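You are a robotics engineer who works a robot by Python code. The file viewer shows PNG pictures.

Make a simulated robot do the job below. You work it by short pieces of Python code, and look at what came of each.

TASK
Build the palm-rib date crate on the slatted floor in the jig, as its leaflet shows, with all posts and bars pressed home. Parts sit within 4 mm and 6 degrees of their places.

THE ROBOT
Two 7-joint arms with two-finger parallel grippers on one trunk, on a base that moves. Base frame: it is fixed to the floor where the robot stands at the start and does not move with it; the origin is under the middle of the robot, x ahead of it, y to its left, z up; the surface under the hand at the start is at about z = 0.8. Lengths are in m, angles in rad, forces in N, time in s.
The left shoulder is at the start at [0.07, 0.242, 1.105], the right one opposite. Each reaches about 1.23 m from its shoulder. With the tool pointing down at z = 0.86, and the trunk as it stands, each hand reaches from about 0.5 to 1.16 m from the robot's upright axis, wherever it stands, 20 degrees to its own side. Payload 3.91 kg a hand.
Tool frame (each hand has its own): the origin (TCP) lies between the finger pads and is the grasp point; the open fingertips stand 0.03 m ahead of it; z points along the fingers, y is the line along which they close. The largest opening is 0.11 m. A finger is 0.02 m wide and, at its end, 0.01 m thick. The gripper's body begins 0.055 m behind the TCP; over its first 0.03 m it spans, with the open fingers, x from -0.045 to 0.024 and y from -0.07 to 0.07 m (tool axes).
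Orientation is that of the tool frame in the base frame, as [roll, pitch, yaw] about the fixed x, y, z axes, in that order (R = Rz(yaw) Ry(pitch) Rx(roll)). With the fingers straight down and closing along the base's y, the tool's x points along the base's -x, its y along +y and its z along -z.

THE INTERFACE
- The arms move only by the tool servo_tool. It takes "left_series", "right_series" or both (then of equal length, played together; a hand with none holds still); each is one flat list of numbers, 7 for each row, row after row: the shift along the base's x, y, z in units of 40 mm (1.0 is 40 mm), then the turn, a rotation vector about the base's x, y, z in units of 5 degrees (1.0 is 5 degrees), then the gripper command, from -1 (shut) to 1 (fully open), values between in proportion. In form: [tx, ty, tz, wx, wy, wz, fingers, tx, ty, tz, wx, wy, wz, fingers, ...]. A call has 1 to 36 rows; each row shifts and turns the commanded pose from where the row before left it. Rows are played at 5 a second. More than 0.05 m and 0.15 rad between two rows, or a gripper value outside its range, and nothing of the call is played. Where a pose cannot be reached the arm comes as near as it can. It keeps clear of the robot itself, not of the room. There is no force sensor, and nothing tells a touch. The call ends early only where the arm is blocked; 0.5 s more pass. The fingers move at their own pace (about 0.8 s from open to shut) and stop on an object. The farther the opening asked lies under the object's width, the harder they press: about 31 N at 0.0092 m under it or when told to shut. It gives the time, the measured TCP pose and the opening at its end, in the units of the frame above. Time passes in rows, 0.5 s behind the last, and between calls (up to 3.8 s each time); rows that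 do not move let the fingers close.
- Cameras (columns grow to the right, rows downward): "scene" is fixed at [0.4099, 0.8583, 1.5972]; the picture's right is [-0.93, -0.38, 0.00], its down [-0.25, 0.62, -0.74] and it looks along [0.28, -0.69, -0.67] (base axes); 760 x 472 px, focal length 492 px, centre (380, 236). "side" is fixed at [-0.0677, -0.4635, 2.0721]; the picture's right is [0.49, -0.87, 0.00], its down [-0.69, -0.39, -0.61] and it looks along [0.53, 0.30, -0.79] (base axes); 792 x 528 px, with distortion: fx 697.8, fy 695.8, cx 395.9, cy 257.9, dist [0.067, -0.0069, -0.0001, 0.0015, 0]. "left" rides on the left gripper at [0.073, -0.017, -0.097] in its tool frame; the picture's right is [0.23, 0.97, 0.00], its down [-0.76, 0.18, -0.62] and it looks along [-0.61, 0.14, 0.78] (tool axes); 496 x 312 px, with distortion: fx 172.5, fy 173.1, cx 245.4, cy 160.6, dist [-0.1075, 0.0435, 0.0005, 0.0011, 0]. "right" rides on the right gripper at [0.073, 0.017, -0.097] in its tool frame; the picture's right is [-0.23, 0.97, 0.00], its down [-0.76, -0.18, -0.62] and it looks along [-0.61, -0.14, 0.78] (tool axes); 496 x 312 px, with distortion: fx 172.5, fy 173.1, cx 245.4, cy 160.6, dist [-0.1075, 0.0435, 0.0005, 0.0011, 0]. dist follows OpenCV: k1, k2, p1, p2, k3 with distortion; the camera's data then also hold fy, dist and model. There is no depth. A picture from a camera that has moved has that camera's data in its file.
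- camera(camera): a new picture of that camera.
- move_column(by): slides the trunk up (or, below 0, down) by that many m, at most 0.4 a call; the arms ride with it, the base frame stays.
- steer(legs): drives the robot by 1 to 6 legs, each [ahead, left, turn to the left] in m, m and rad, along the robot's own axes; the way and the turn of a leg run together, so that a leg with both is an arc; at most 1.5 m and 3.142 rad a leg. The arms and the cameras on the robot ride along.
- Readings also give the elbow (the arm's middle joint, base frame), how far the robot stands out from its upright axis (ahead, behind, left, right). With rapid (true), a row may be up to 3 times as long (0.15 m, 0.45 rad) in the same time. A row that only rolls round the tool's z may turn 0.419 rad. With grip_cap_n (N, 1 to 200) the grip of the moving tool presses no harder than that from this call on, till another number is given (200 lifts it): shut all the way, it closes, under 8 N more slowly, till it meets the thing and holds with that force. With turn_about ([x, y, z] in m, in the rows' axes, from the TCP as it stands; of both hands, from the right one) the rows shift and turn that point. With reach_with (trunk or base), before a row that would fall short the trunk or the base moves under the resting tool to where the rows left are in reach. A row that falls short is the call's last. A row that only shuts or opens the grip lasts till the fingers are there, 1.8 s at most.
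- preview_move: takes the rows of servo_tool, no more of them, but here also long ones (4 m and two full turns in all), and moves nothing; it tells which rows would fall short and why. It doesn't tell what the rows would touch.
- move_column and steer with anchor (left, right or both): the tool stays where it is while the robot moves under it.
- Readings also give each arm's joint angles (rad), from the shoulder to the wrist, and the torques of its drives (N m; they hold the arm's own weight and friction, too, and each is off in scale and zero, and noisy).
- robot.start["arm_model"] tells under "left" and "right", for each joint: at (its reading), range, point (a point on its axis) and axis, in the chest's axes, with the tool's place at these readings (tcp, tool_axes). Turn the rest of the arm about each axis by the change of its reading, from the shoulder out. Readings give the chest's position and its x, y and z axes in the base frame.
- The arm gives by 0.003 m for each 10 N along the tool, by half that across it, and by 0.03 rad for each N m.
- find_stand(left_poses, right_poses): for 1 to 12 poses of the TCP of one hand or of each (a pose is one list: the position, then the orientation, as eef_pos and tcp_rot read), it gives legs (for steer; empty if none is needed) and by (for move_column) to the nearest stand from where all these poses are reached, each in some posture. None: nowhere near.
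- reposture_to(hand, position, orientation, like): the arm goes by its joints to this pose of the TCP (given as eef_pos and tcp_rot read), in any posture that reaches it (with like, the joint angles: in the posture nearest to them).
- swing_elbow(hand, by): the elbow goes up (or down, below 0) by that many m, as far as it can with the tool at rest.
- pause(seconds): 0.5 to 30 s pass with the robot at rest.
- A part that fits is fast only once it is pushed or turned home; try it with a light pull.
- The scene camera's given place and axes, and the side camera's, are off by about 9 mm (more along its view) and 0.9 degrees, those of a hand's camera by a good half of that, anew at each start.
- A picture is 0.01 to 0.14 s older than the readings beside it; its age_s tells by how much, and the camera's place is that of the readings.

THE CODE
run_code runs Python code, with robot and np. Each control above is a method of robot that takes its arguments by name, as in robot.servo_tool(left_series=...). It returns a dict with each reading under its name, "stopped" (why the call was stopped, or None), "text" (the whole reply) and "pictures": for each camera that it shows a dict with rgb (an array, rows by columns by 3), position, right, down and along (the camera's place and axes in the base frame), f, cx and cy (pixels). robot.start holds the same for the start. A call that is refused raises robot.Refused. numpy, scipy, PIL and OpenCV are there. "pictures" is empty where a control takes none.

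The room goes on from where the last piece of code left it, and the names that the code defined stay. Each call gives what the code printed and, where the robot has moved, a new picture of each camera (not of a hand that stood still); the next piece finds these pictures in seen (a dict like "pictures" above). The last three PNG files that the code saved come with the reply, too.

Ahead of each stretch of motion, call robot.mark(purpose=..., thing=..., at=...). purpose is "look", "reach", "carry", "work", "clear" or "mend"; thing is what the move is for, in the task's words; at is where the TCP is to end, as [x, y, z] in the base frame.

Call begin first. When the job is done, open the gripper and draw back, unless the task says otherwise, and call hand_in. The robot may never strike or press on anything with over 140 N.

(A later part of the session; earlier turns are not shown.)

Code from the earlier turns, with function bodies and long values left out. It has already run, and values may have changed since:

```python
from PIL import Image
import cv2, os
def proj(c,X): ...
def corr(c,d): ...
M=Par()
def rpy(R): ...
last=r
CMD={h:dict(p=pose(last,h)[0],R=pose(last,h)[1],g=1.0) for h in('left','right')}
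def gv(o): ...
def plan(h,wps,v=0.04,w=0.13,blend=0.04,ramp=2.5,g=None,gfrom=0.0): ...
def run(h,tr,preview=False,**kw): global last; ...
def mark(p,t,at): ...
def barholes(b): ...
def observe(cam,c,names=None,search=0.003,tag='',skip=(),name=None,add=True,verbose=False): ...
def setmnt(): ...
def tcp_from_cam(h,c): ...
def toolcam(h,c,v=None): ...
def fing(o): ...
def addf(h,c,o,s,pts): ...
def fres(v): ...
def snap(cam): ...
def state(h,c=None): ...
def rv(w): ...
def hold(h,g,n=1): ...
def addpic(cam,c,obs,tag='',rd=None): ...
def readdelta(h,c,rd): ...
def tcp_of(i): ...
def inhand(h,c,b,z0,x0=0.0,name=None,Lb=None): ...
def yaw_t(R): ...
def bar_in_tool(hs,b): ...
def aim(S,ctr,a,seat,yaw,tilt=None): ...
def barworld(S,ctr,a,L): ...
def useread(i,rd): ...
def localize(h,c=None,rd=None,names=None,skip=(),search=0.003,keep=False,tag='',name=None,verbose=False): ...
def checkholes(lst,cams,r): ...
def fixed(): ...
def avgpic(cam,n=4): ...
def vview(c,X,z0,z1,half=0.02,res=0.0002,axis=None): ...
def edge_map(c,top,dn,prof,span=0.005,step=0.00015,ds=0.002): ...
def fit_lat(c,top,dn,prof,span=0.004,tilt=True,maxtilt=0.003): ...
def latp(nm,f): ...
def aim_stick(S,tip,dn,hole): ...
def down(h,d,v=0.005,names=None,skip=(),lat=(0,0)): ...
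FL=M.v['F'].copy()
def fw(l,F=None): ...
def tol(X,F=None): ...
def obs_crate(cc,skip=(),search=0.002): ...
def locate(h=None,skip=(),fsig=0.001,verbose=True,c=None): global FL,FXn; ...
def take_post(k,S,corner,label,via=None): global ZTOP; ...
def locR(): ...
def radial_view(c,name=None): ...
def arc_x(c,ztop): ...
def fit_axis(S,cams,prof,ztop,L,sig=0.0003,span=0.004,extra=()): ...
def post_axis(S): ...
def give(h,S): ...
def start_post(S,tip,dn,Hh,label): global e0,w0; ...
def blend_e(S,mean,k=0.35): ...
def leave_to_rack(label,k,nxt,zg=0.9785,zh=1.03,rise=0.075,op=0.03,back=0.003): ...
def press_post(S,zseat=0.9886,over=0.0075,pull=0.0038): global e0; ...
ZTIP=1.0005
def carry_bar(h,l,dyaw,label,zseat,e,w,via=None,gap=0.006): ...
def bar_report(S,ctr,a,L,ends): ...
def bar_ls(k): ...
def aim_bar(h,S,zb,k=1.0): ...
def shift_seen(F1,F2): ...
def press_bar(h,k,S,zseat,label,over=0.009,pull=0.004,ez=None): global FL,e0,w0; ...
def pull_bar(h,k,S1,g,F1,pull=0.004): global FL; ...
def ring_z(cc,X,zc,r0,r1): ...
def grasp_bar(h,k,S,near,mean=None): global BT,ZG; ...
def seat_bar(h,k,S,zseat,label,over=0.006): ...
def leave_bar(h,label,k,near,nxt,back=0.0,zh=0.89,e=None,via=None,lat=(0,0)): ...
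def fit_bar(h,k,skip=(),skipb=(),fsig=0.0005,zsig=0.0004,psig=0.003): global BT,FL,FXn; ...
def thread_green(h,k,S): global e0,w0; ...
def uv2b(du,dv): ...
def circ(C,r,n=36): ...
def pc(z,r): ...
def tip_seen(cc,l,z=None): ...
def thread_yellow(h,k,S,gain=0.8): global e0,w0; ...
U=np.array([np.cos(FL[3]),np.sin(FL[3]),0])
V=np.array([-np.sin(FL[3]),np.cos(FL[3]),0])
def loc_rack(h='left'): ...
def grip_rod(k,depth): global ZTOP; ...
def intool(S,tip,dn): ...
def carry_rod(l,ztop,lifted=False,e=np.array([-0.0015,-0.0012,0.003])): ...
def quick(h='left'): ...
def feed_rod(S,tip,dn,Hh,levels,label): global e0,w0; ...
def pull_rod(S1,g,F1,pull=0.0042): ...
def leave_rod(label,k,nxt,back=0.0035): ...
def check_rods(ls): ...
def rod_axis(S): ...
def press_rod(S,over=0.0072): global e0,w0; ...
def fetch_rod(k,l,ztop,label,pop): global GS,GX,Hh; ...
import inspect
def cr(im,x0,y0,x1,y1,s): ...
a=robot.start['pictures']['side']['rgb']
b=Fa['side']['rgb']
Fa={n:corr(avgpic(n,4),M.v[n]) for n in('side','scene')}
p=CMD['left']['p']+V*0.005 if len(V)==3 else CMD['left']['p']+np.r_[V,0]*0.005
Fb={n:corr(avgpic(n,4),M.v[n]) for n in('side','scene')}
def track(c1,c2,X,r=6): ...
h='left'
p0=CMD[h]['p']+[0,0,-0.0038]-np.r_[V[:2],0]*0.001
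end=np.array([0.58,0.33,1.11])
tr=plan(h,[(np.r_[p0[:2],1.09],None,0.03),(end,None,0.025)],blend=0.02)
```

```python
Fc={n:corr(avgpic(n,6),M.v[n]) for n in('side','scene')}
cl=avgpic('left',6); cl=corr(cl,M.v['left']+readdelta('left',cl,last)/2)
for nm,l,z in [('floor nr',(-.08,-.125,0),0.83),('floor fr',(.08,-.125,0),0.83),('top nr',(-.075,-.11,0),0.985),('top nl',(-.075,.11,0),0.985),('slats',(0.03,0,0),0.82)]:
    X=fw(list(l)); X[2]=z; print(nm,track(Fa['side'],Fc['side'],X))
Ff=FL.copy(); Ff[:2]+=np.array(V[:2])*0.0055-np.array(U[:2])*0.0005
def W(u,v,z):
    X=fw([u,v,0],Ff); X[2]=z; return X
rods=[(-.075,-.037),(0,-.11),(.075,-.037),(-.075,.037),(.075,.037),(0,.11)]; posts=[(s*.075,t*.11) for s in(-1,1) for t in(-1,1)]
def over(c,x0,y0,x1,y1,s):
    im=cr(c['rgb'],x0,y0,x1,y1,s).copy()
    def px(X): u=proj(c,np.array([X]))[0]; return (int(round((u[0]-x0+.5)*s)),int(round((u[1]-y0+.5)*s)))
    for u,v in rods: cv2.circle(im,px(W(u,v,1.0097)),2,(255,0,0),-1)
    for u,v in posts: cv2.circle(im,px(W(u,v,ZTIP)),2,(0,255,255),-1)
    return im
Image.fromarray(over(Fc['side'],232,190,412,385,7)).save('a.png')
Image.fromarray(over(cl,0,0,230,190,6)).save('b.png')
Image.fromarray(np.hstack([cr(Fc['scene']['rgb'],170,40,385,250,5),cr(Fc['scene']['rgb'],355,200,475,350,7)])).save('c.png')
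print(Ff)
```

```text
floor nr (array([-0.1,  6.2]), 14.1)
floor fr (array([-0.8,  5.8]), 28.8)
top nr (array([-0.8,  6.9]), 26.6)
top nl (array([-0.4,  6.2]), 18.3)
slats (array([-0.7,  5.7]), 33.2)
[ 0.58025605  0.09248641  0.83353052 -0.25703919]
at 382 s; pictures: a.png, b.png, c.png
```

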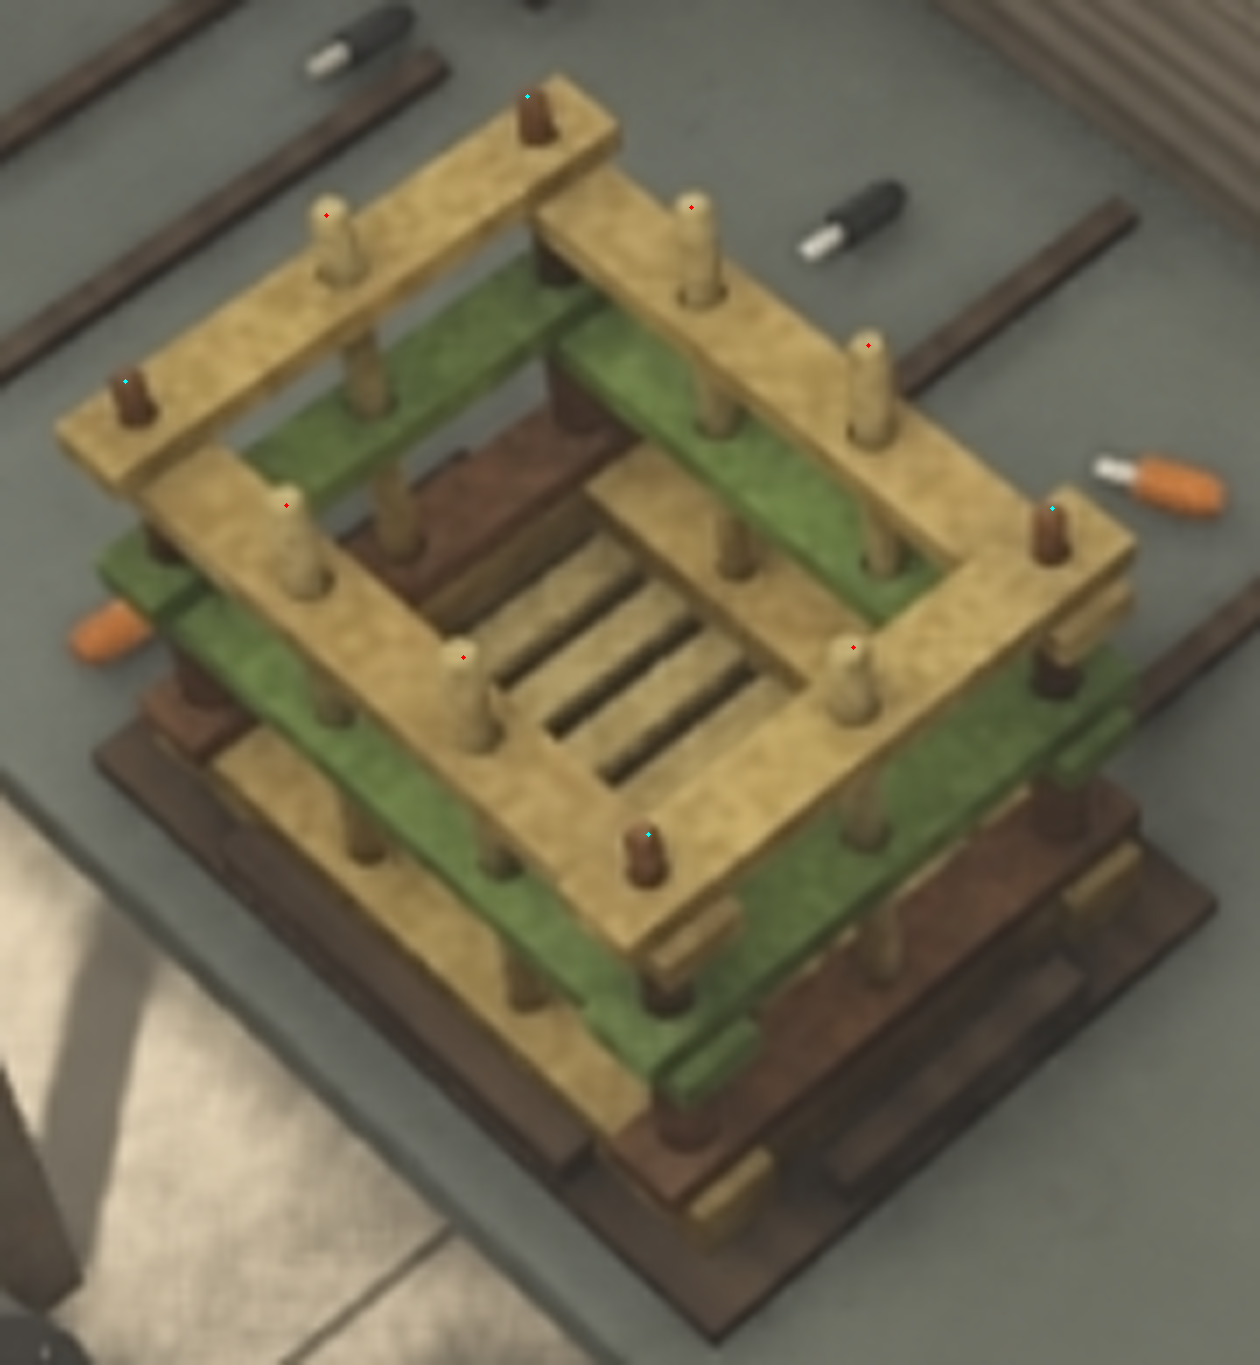

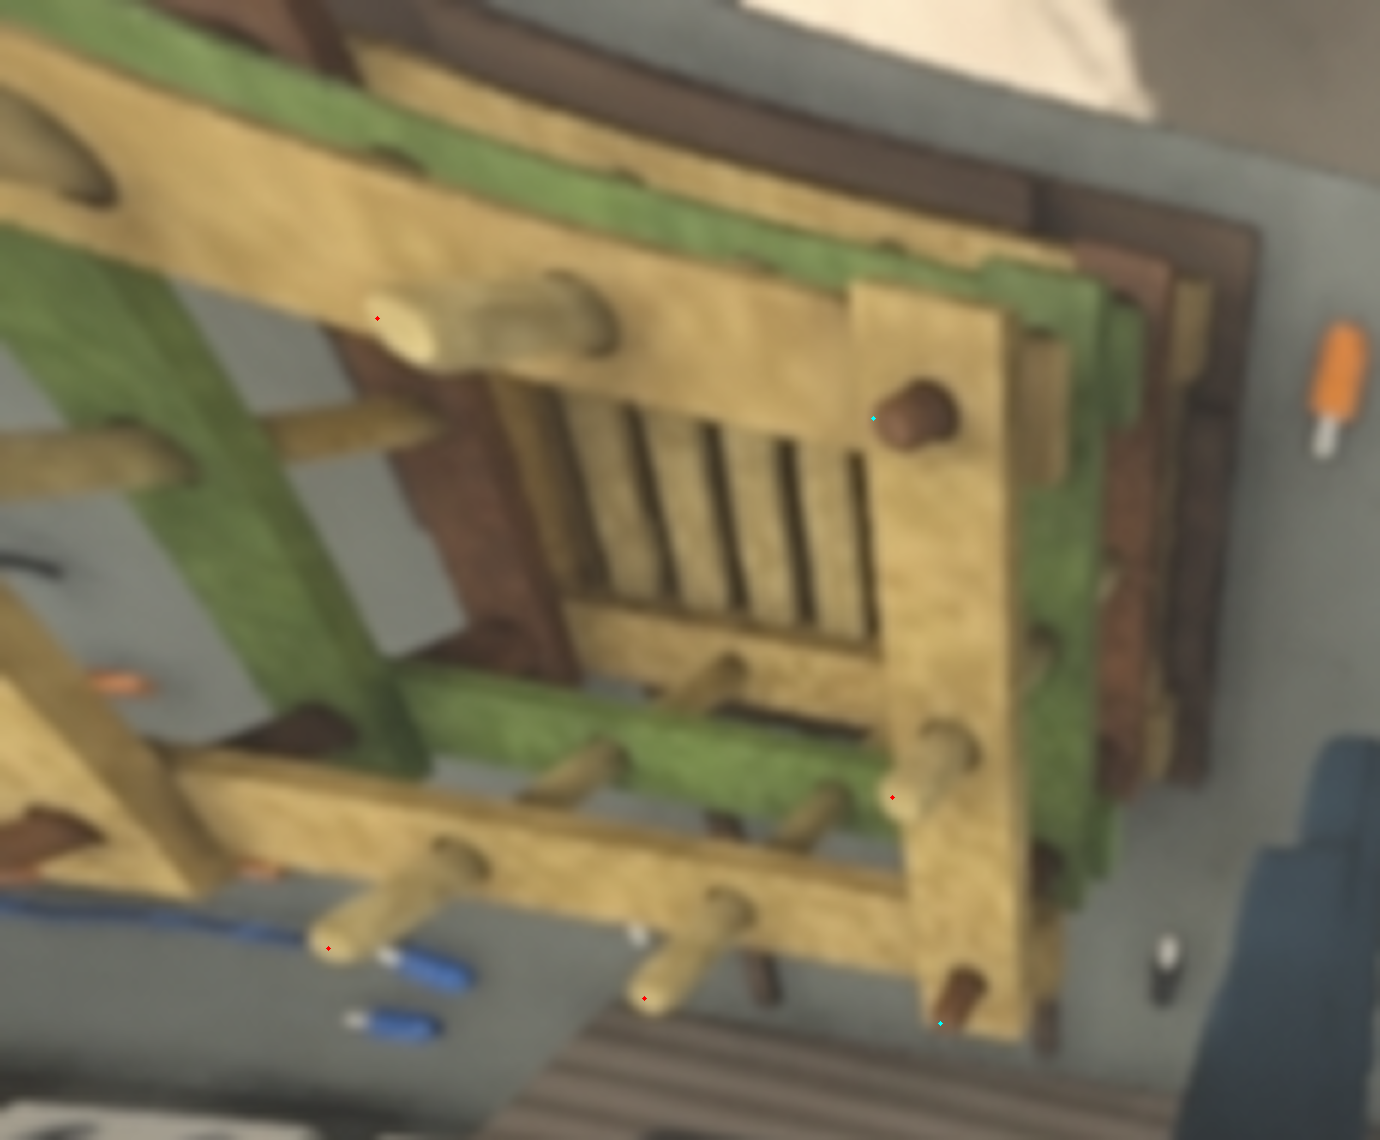

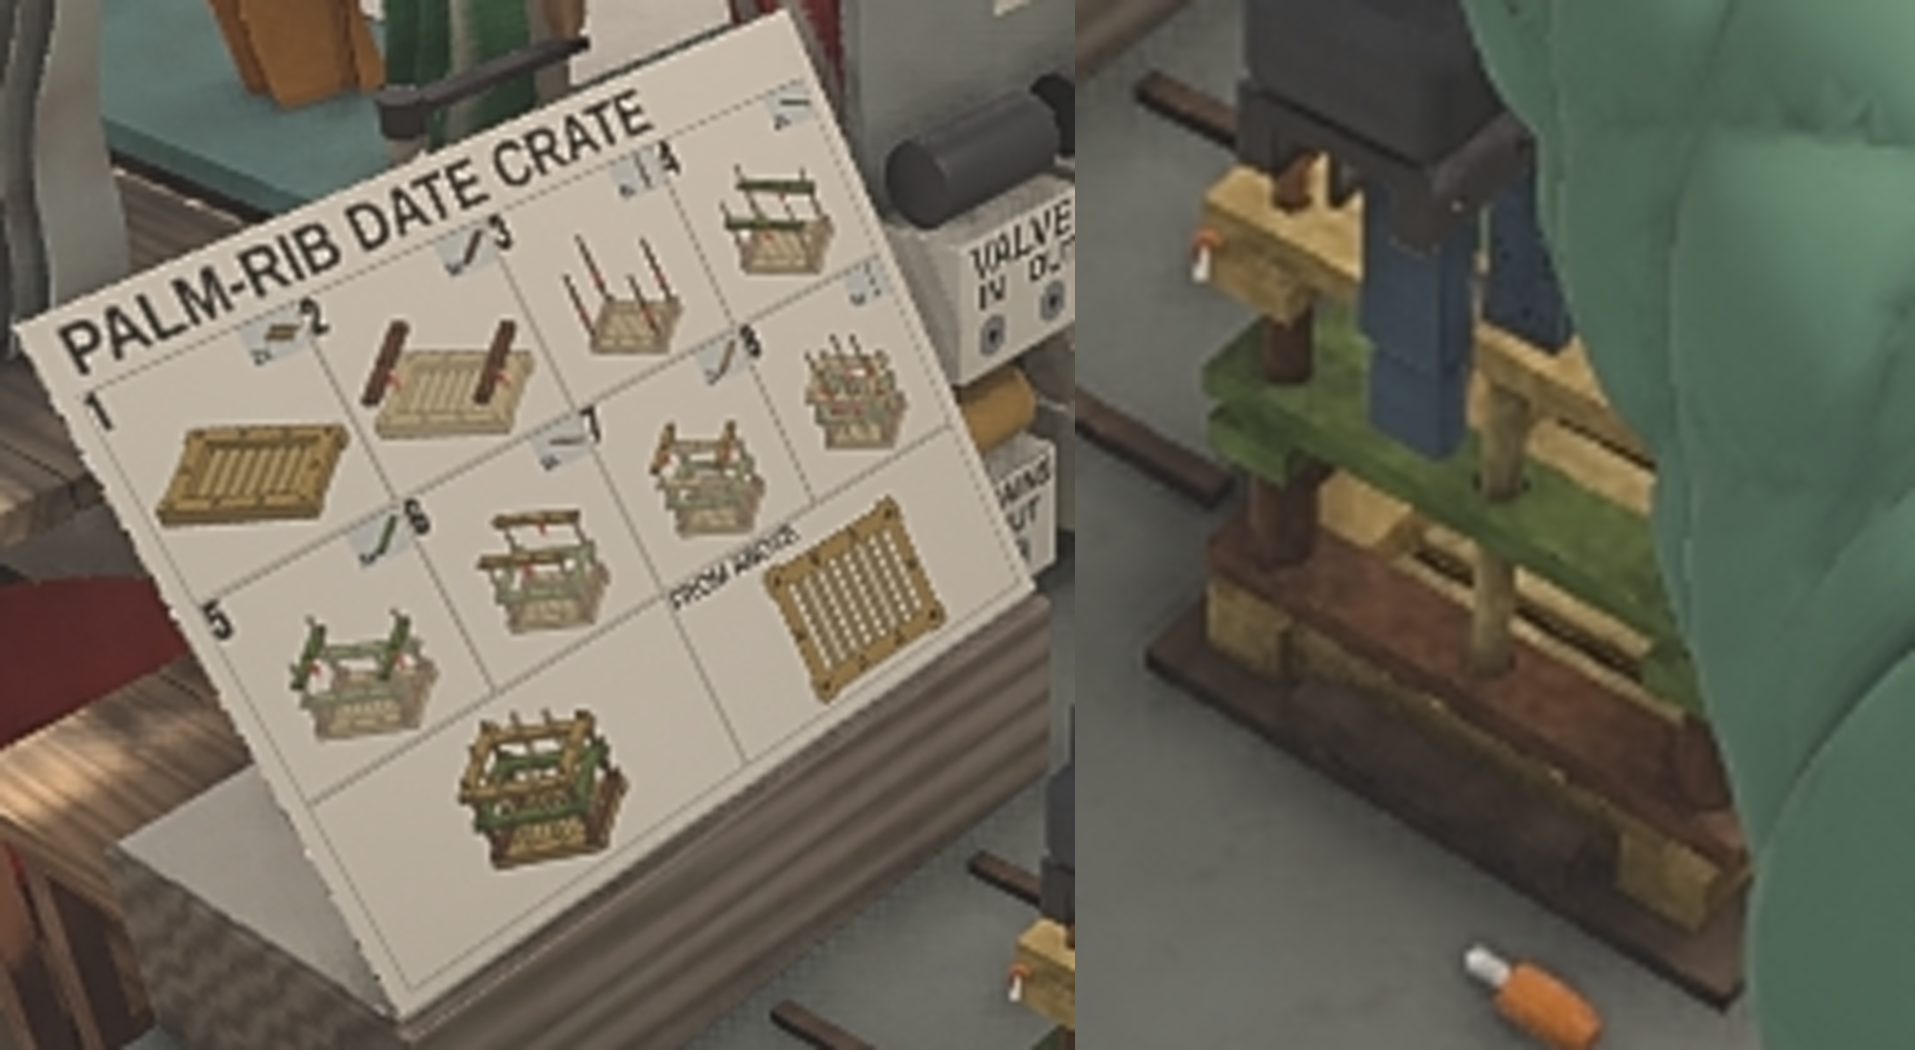

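```python
end=np.array([0.55,0.39,1.13])
mark("clear","the finished crate",end)
tr=plan('left',[(end,None,0.02)],g=1.0)
assert run('left',tr,preview=True); run('left',tr)
a=robot.start['pictures']['side']['rgb']; b=avgpic('side',3)['rgb']
Image.fromarray(np.vstack([cr(a,140,60,792,528,2),cr(b,140,60,792,528,2)])).save('a.png')
print(last['left_opening'],last['right_opening'])
```

```text
7 rows: every row is in reach
left t=383.4 pos [0.5486 0.3897 1.131 ] err mm [-1.4 -0.3  1. ] mrad [-7.  -0.1  1.2] open 0.11 stopped None
0.11 0.1101
at 383 s; pictures: scene, left, side, a.png
```

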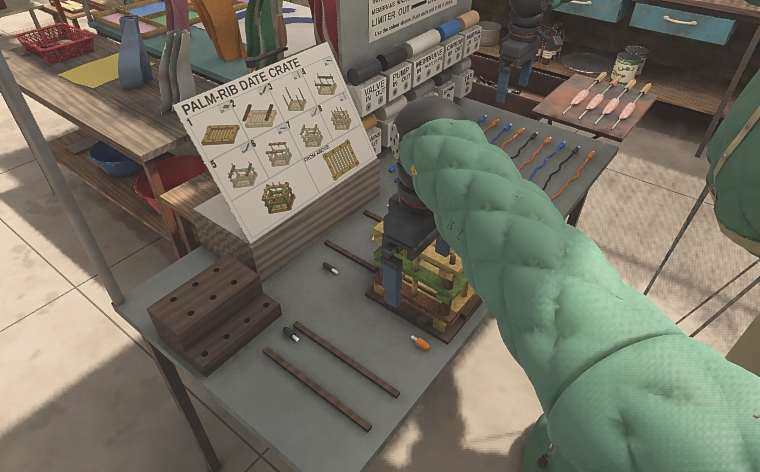

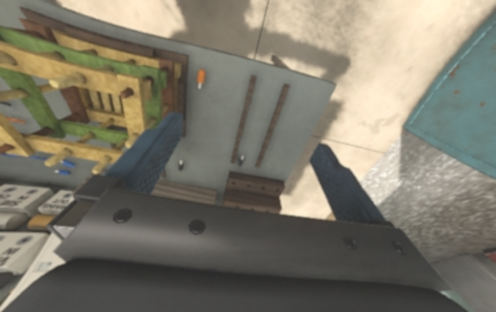

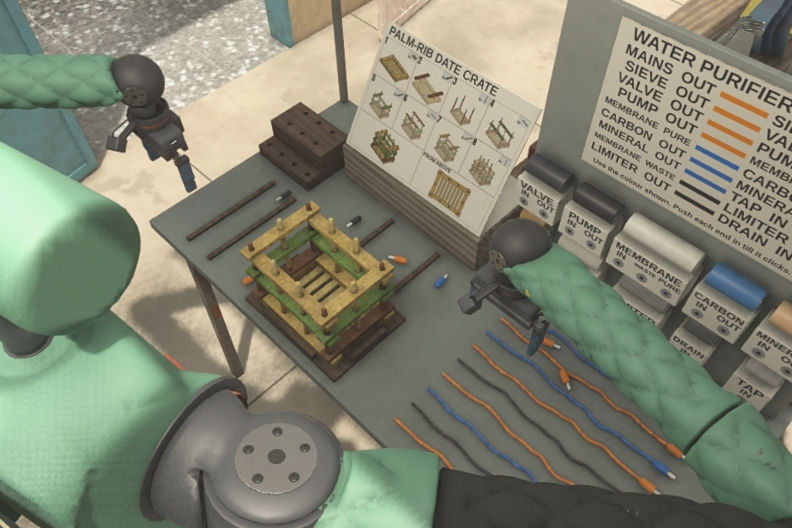

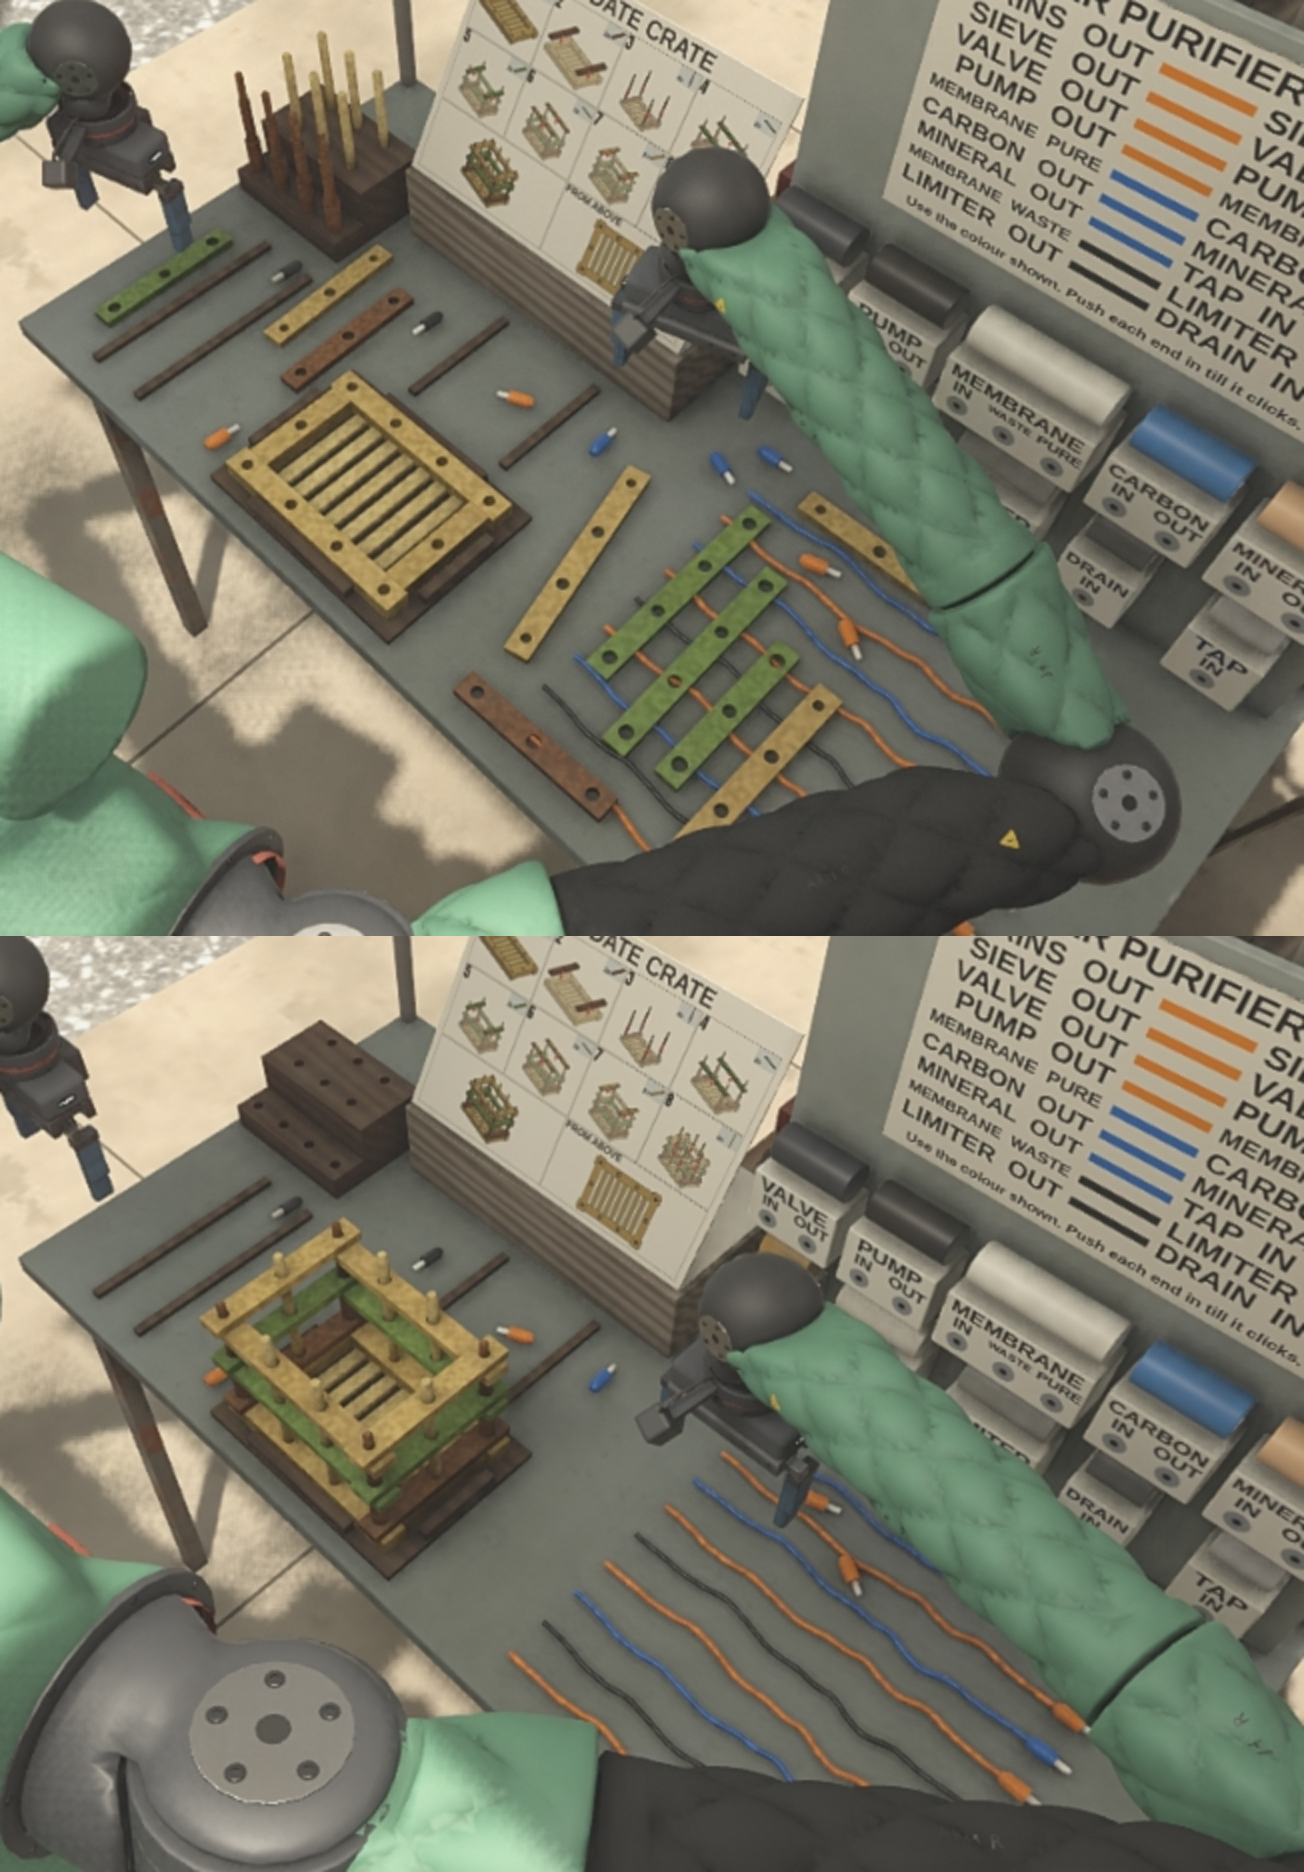

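Request:
hand_in()

```text
Handed in.
```

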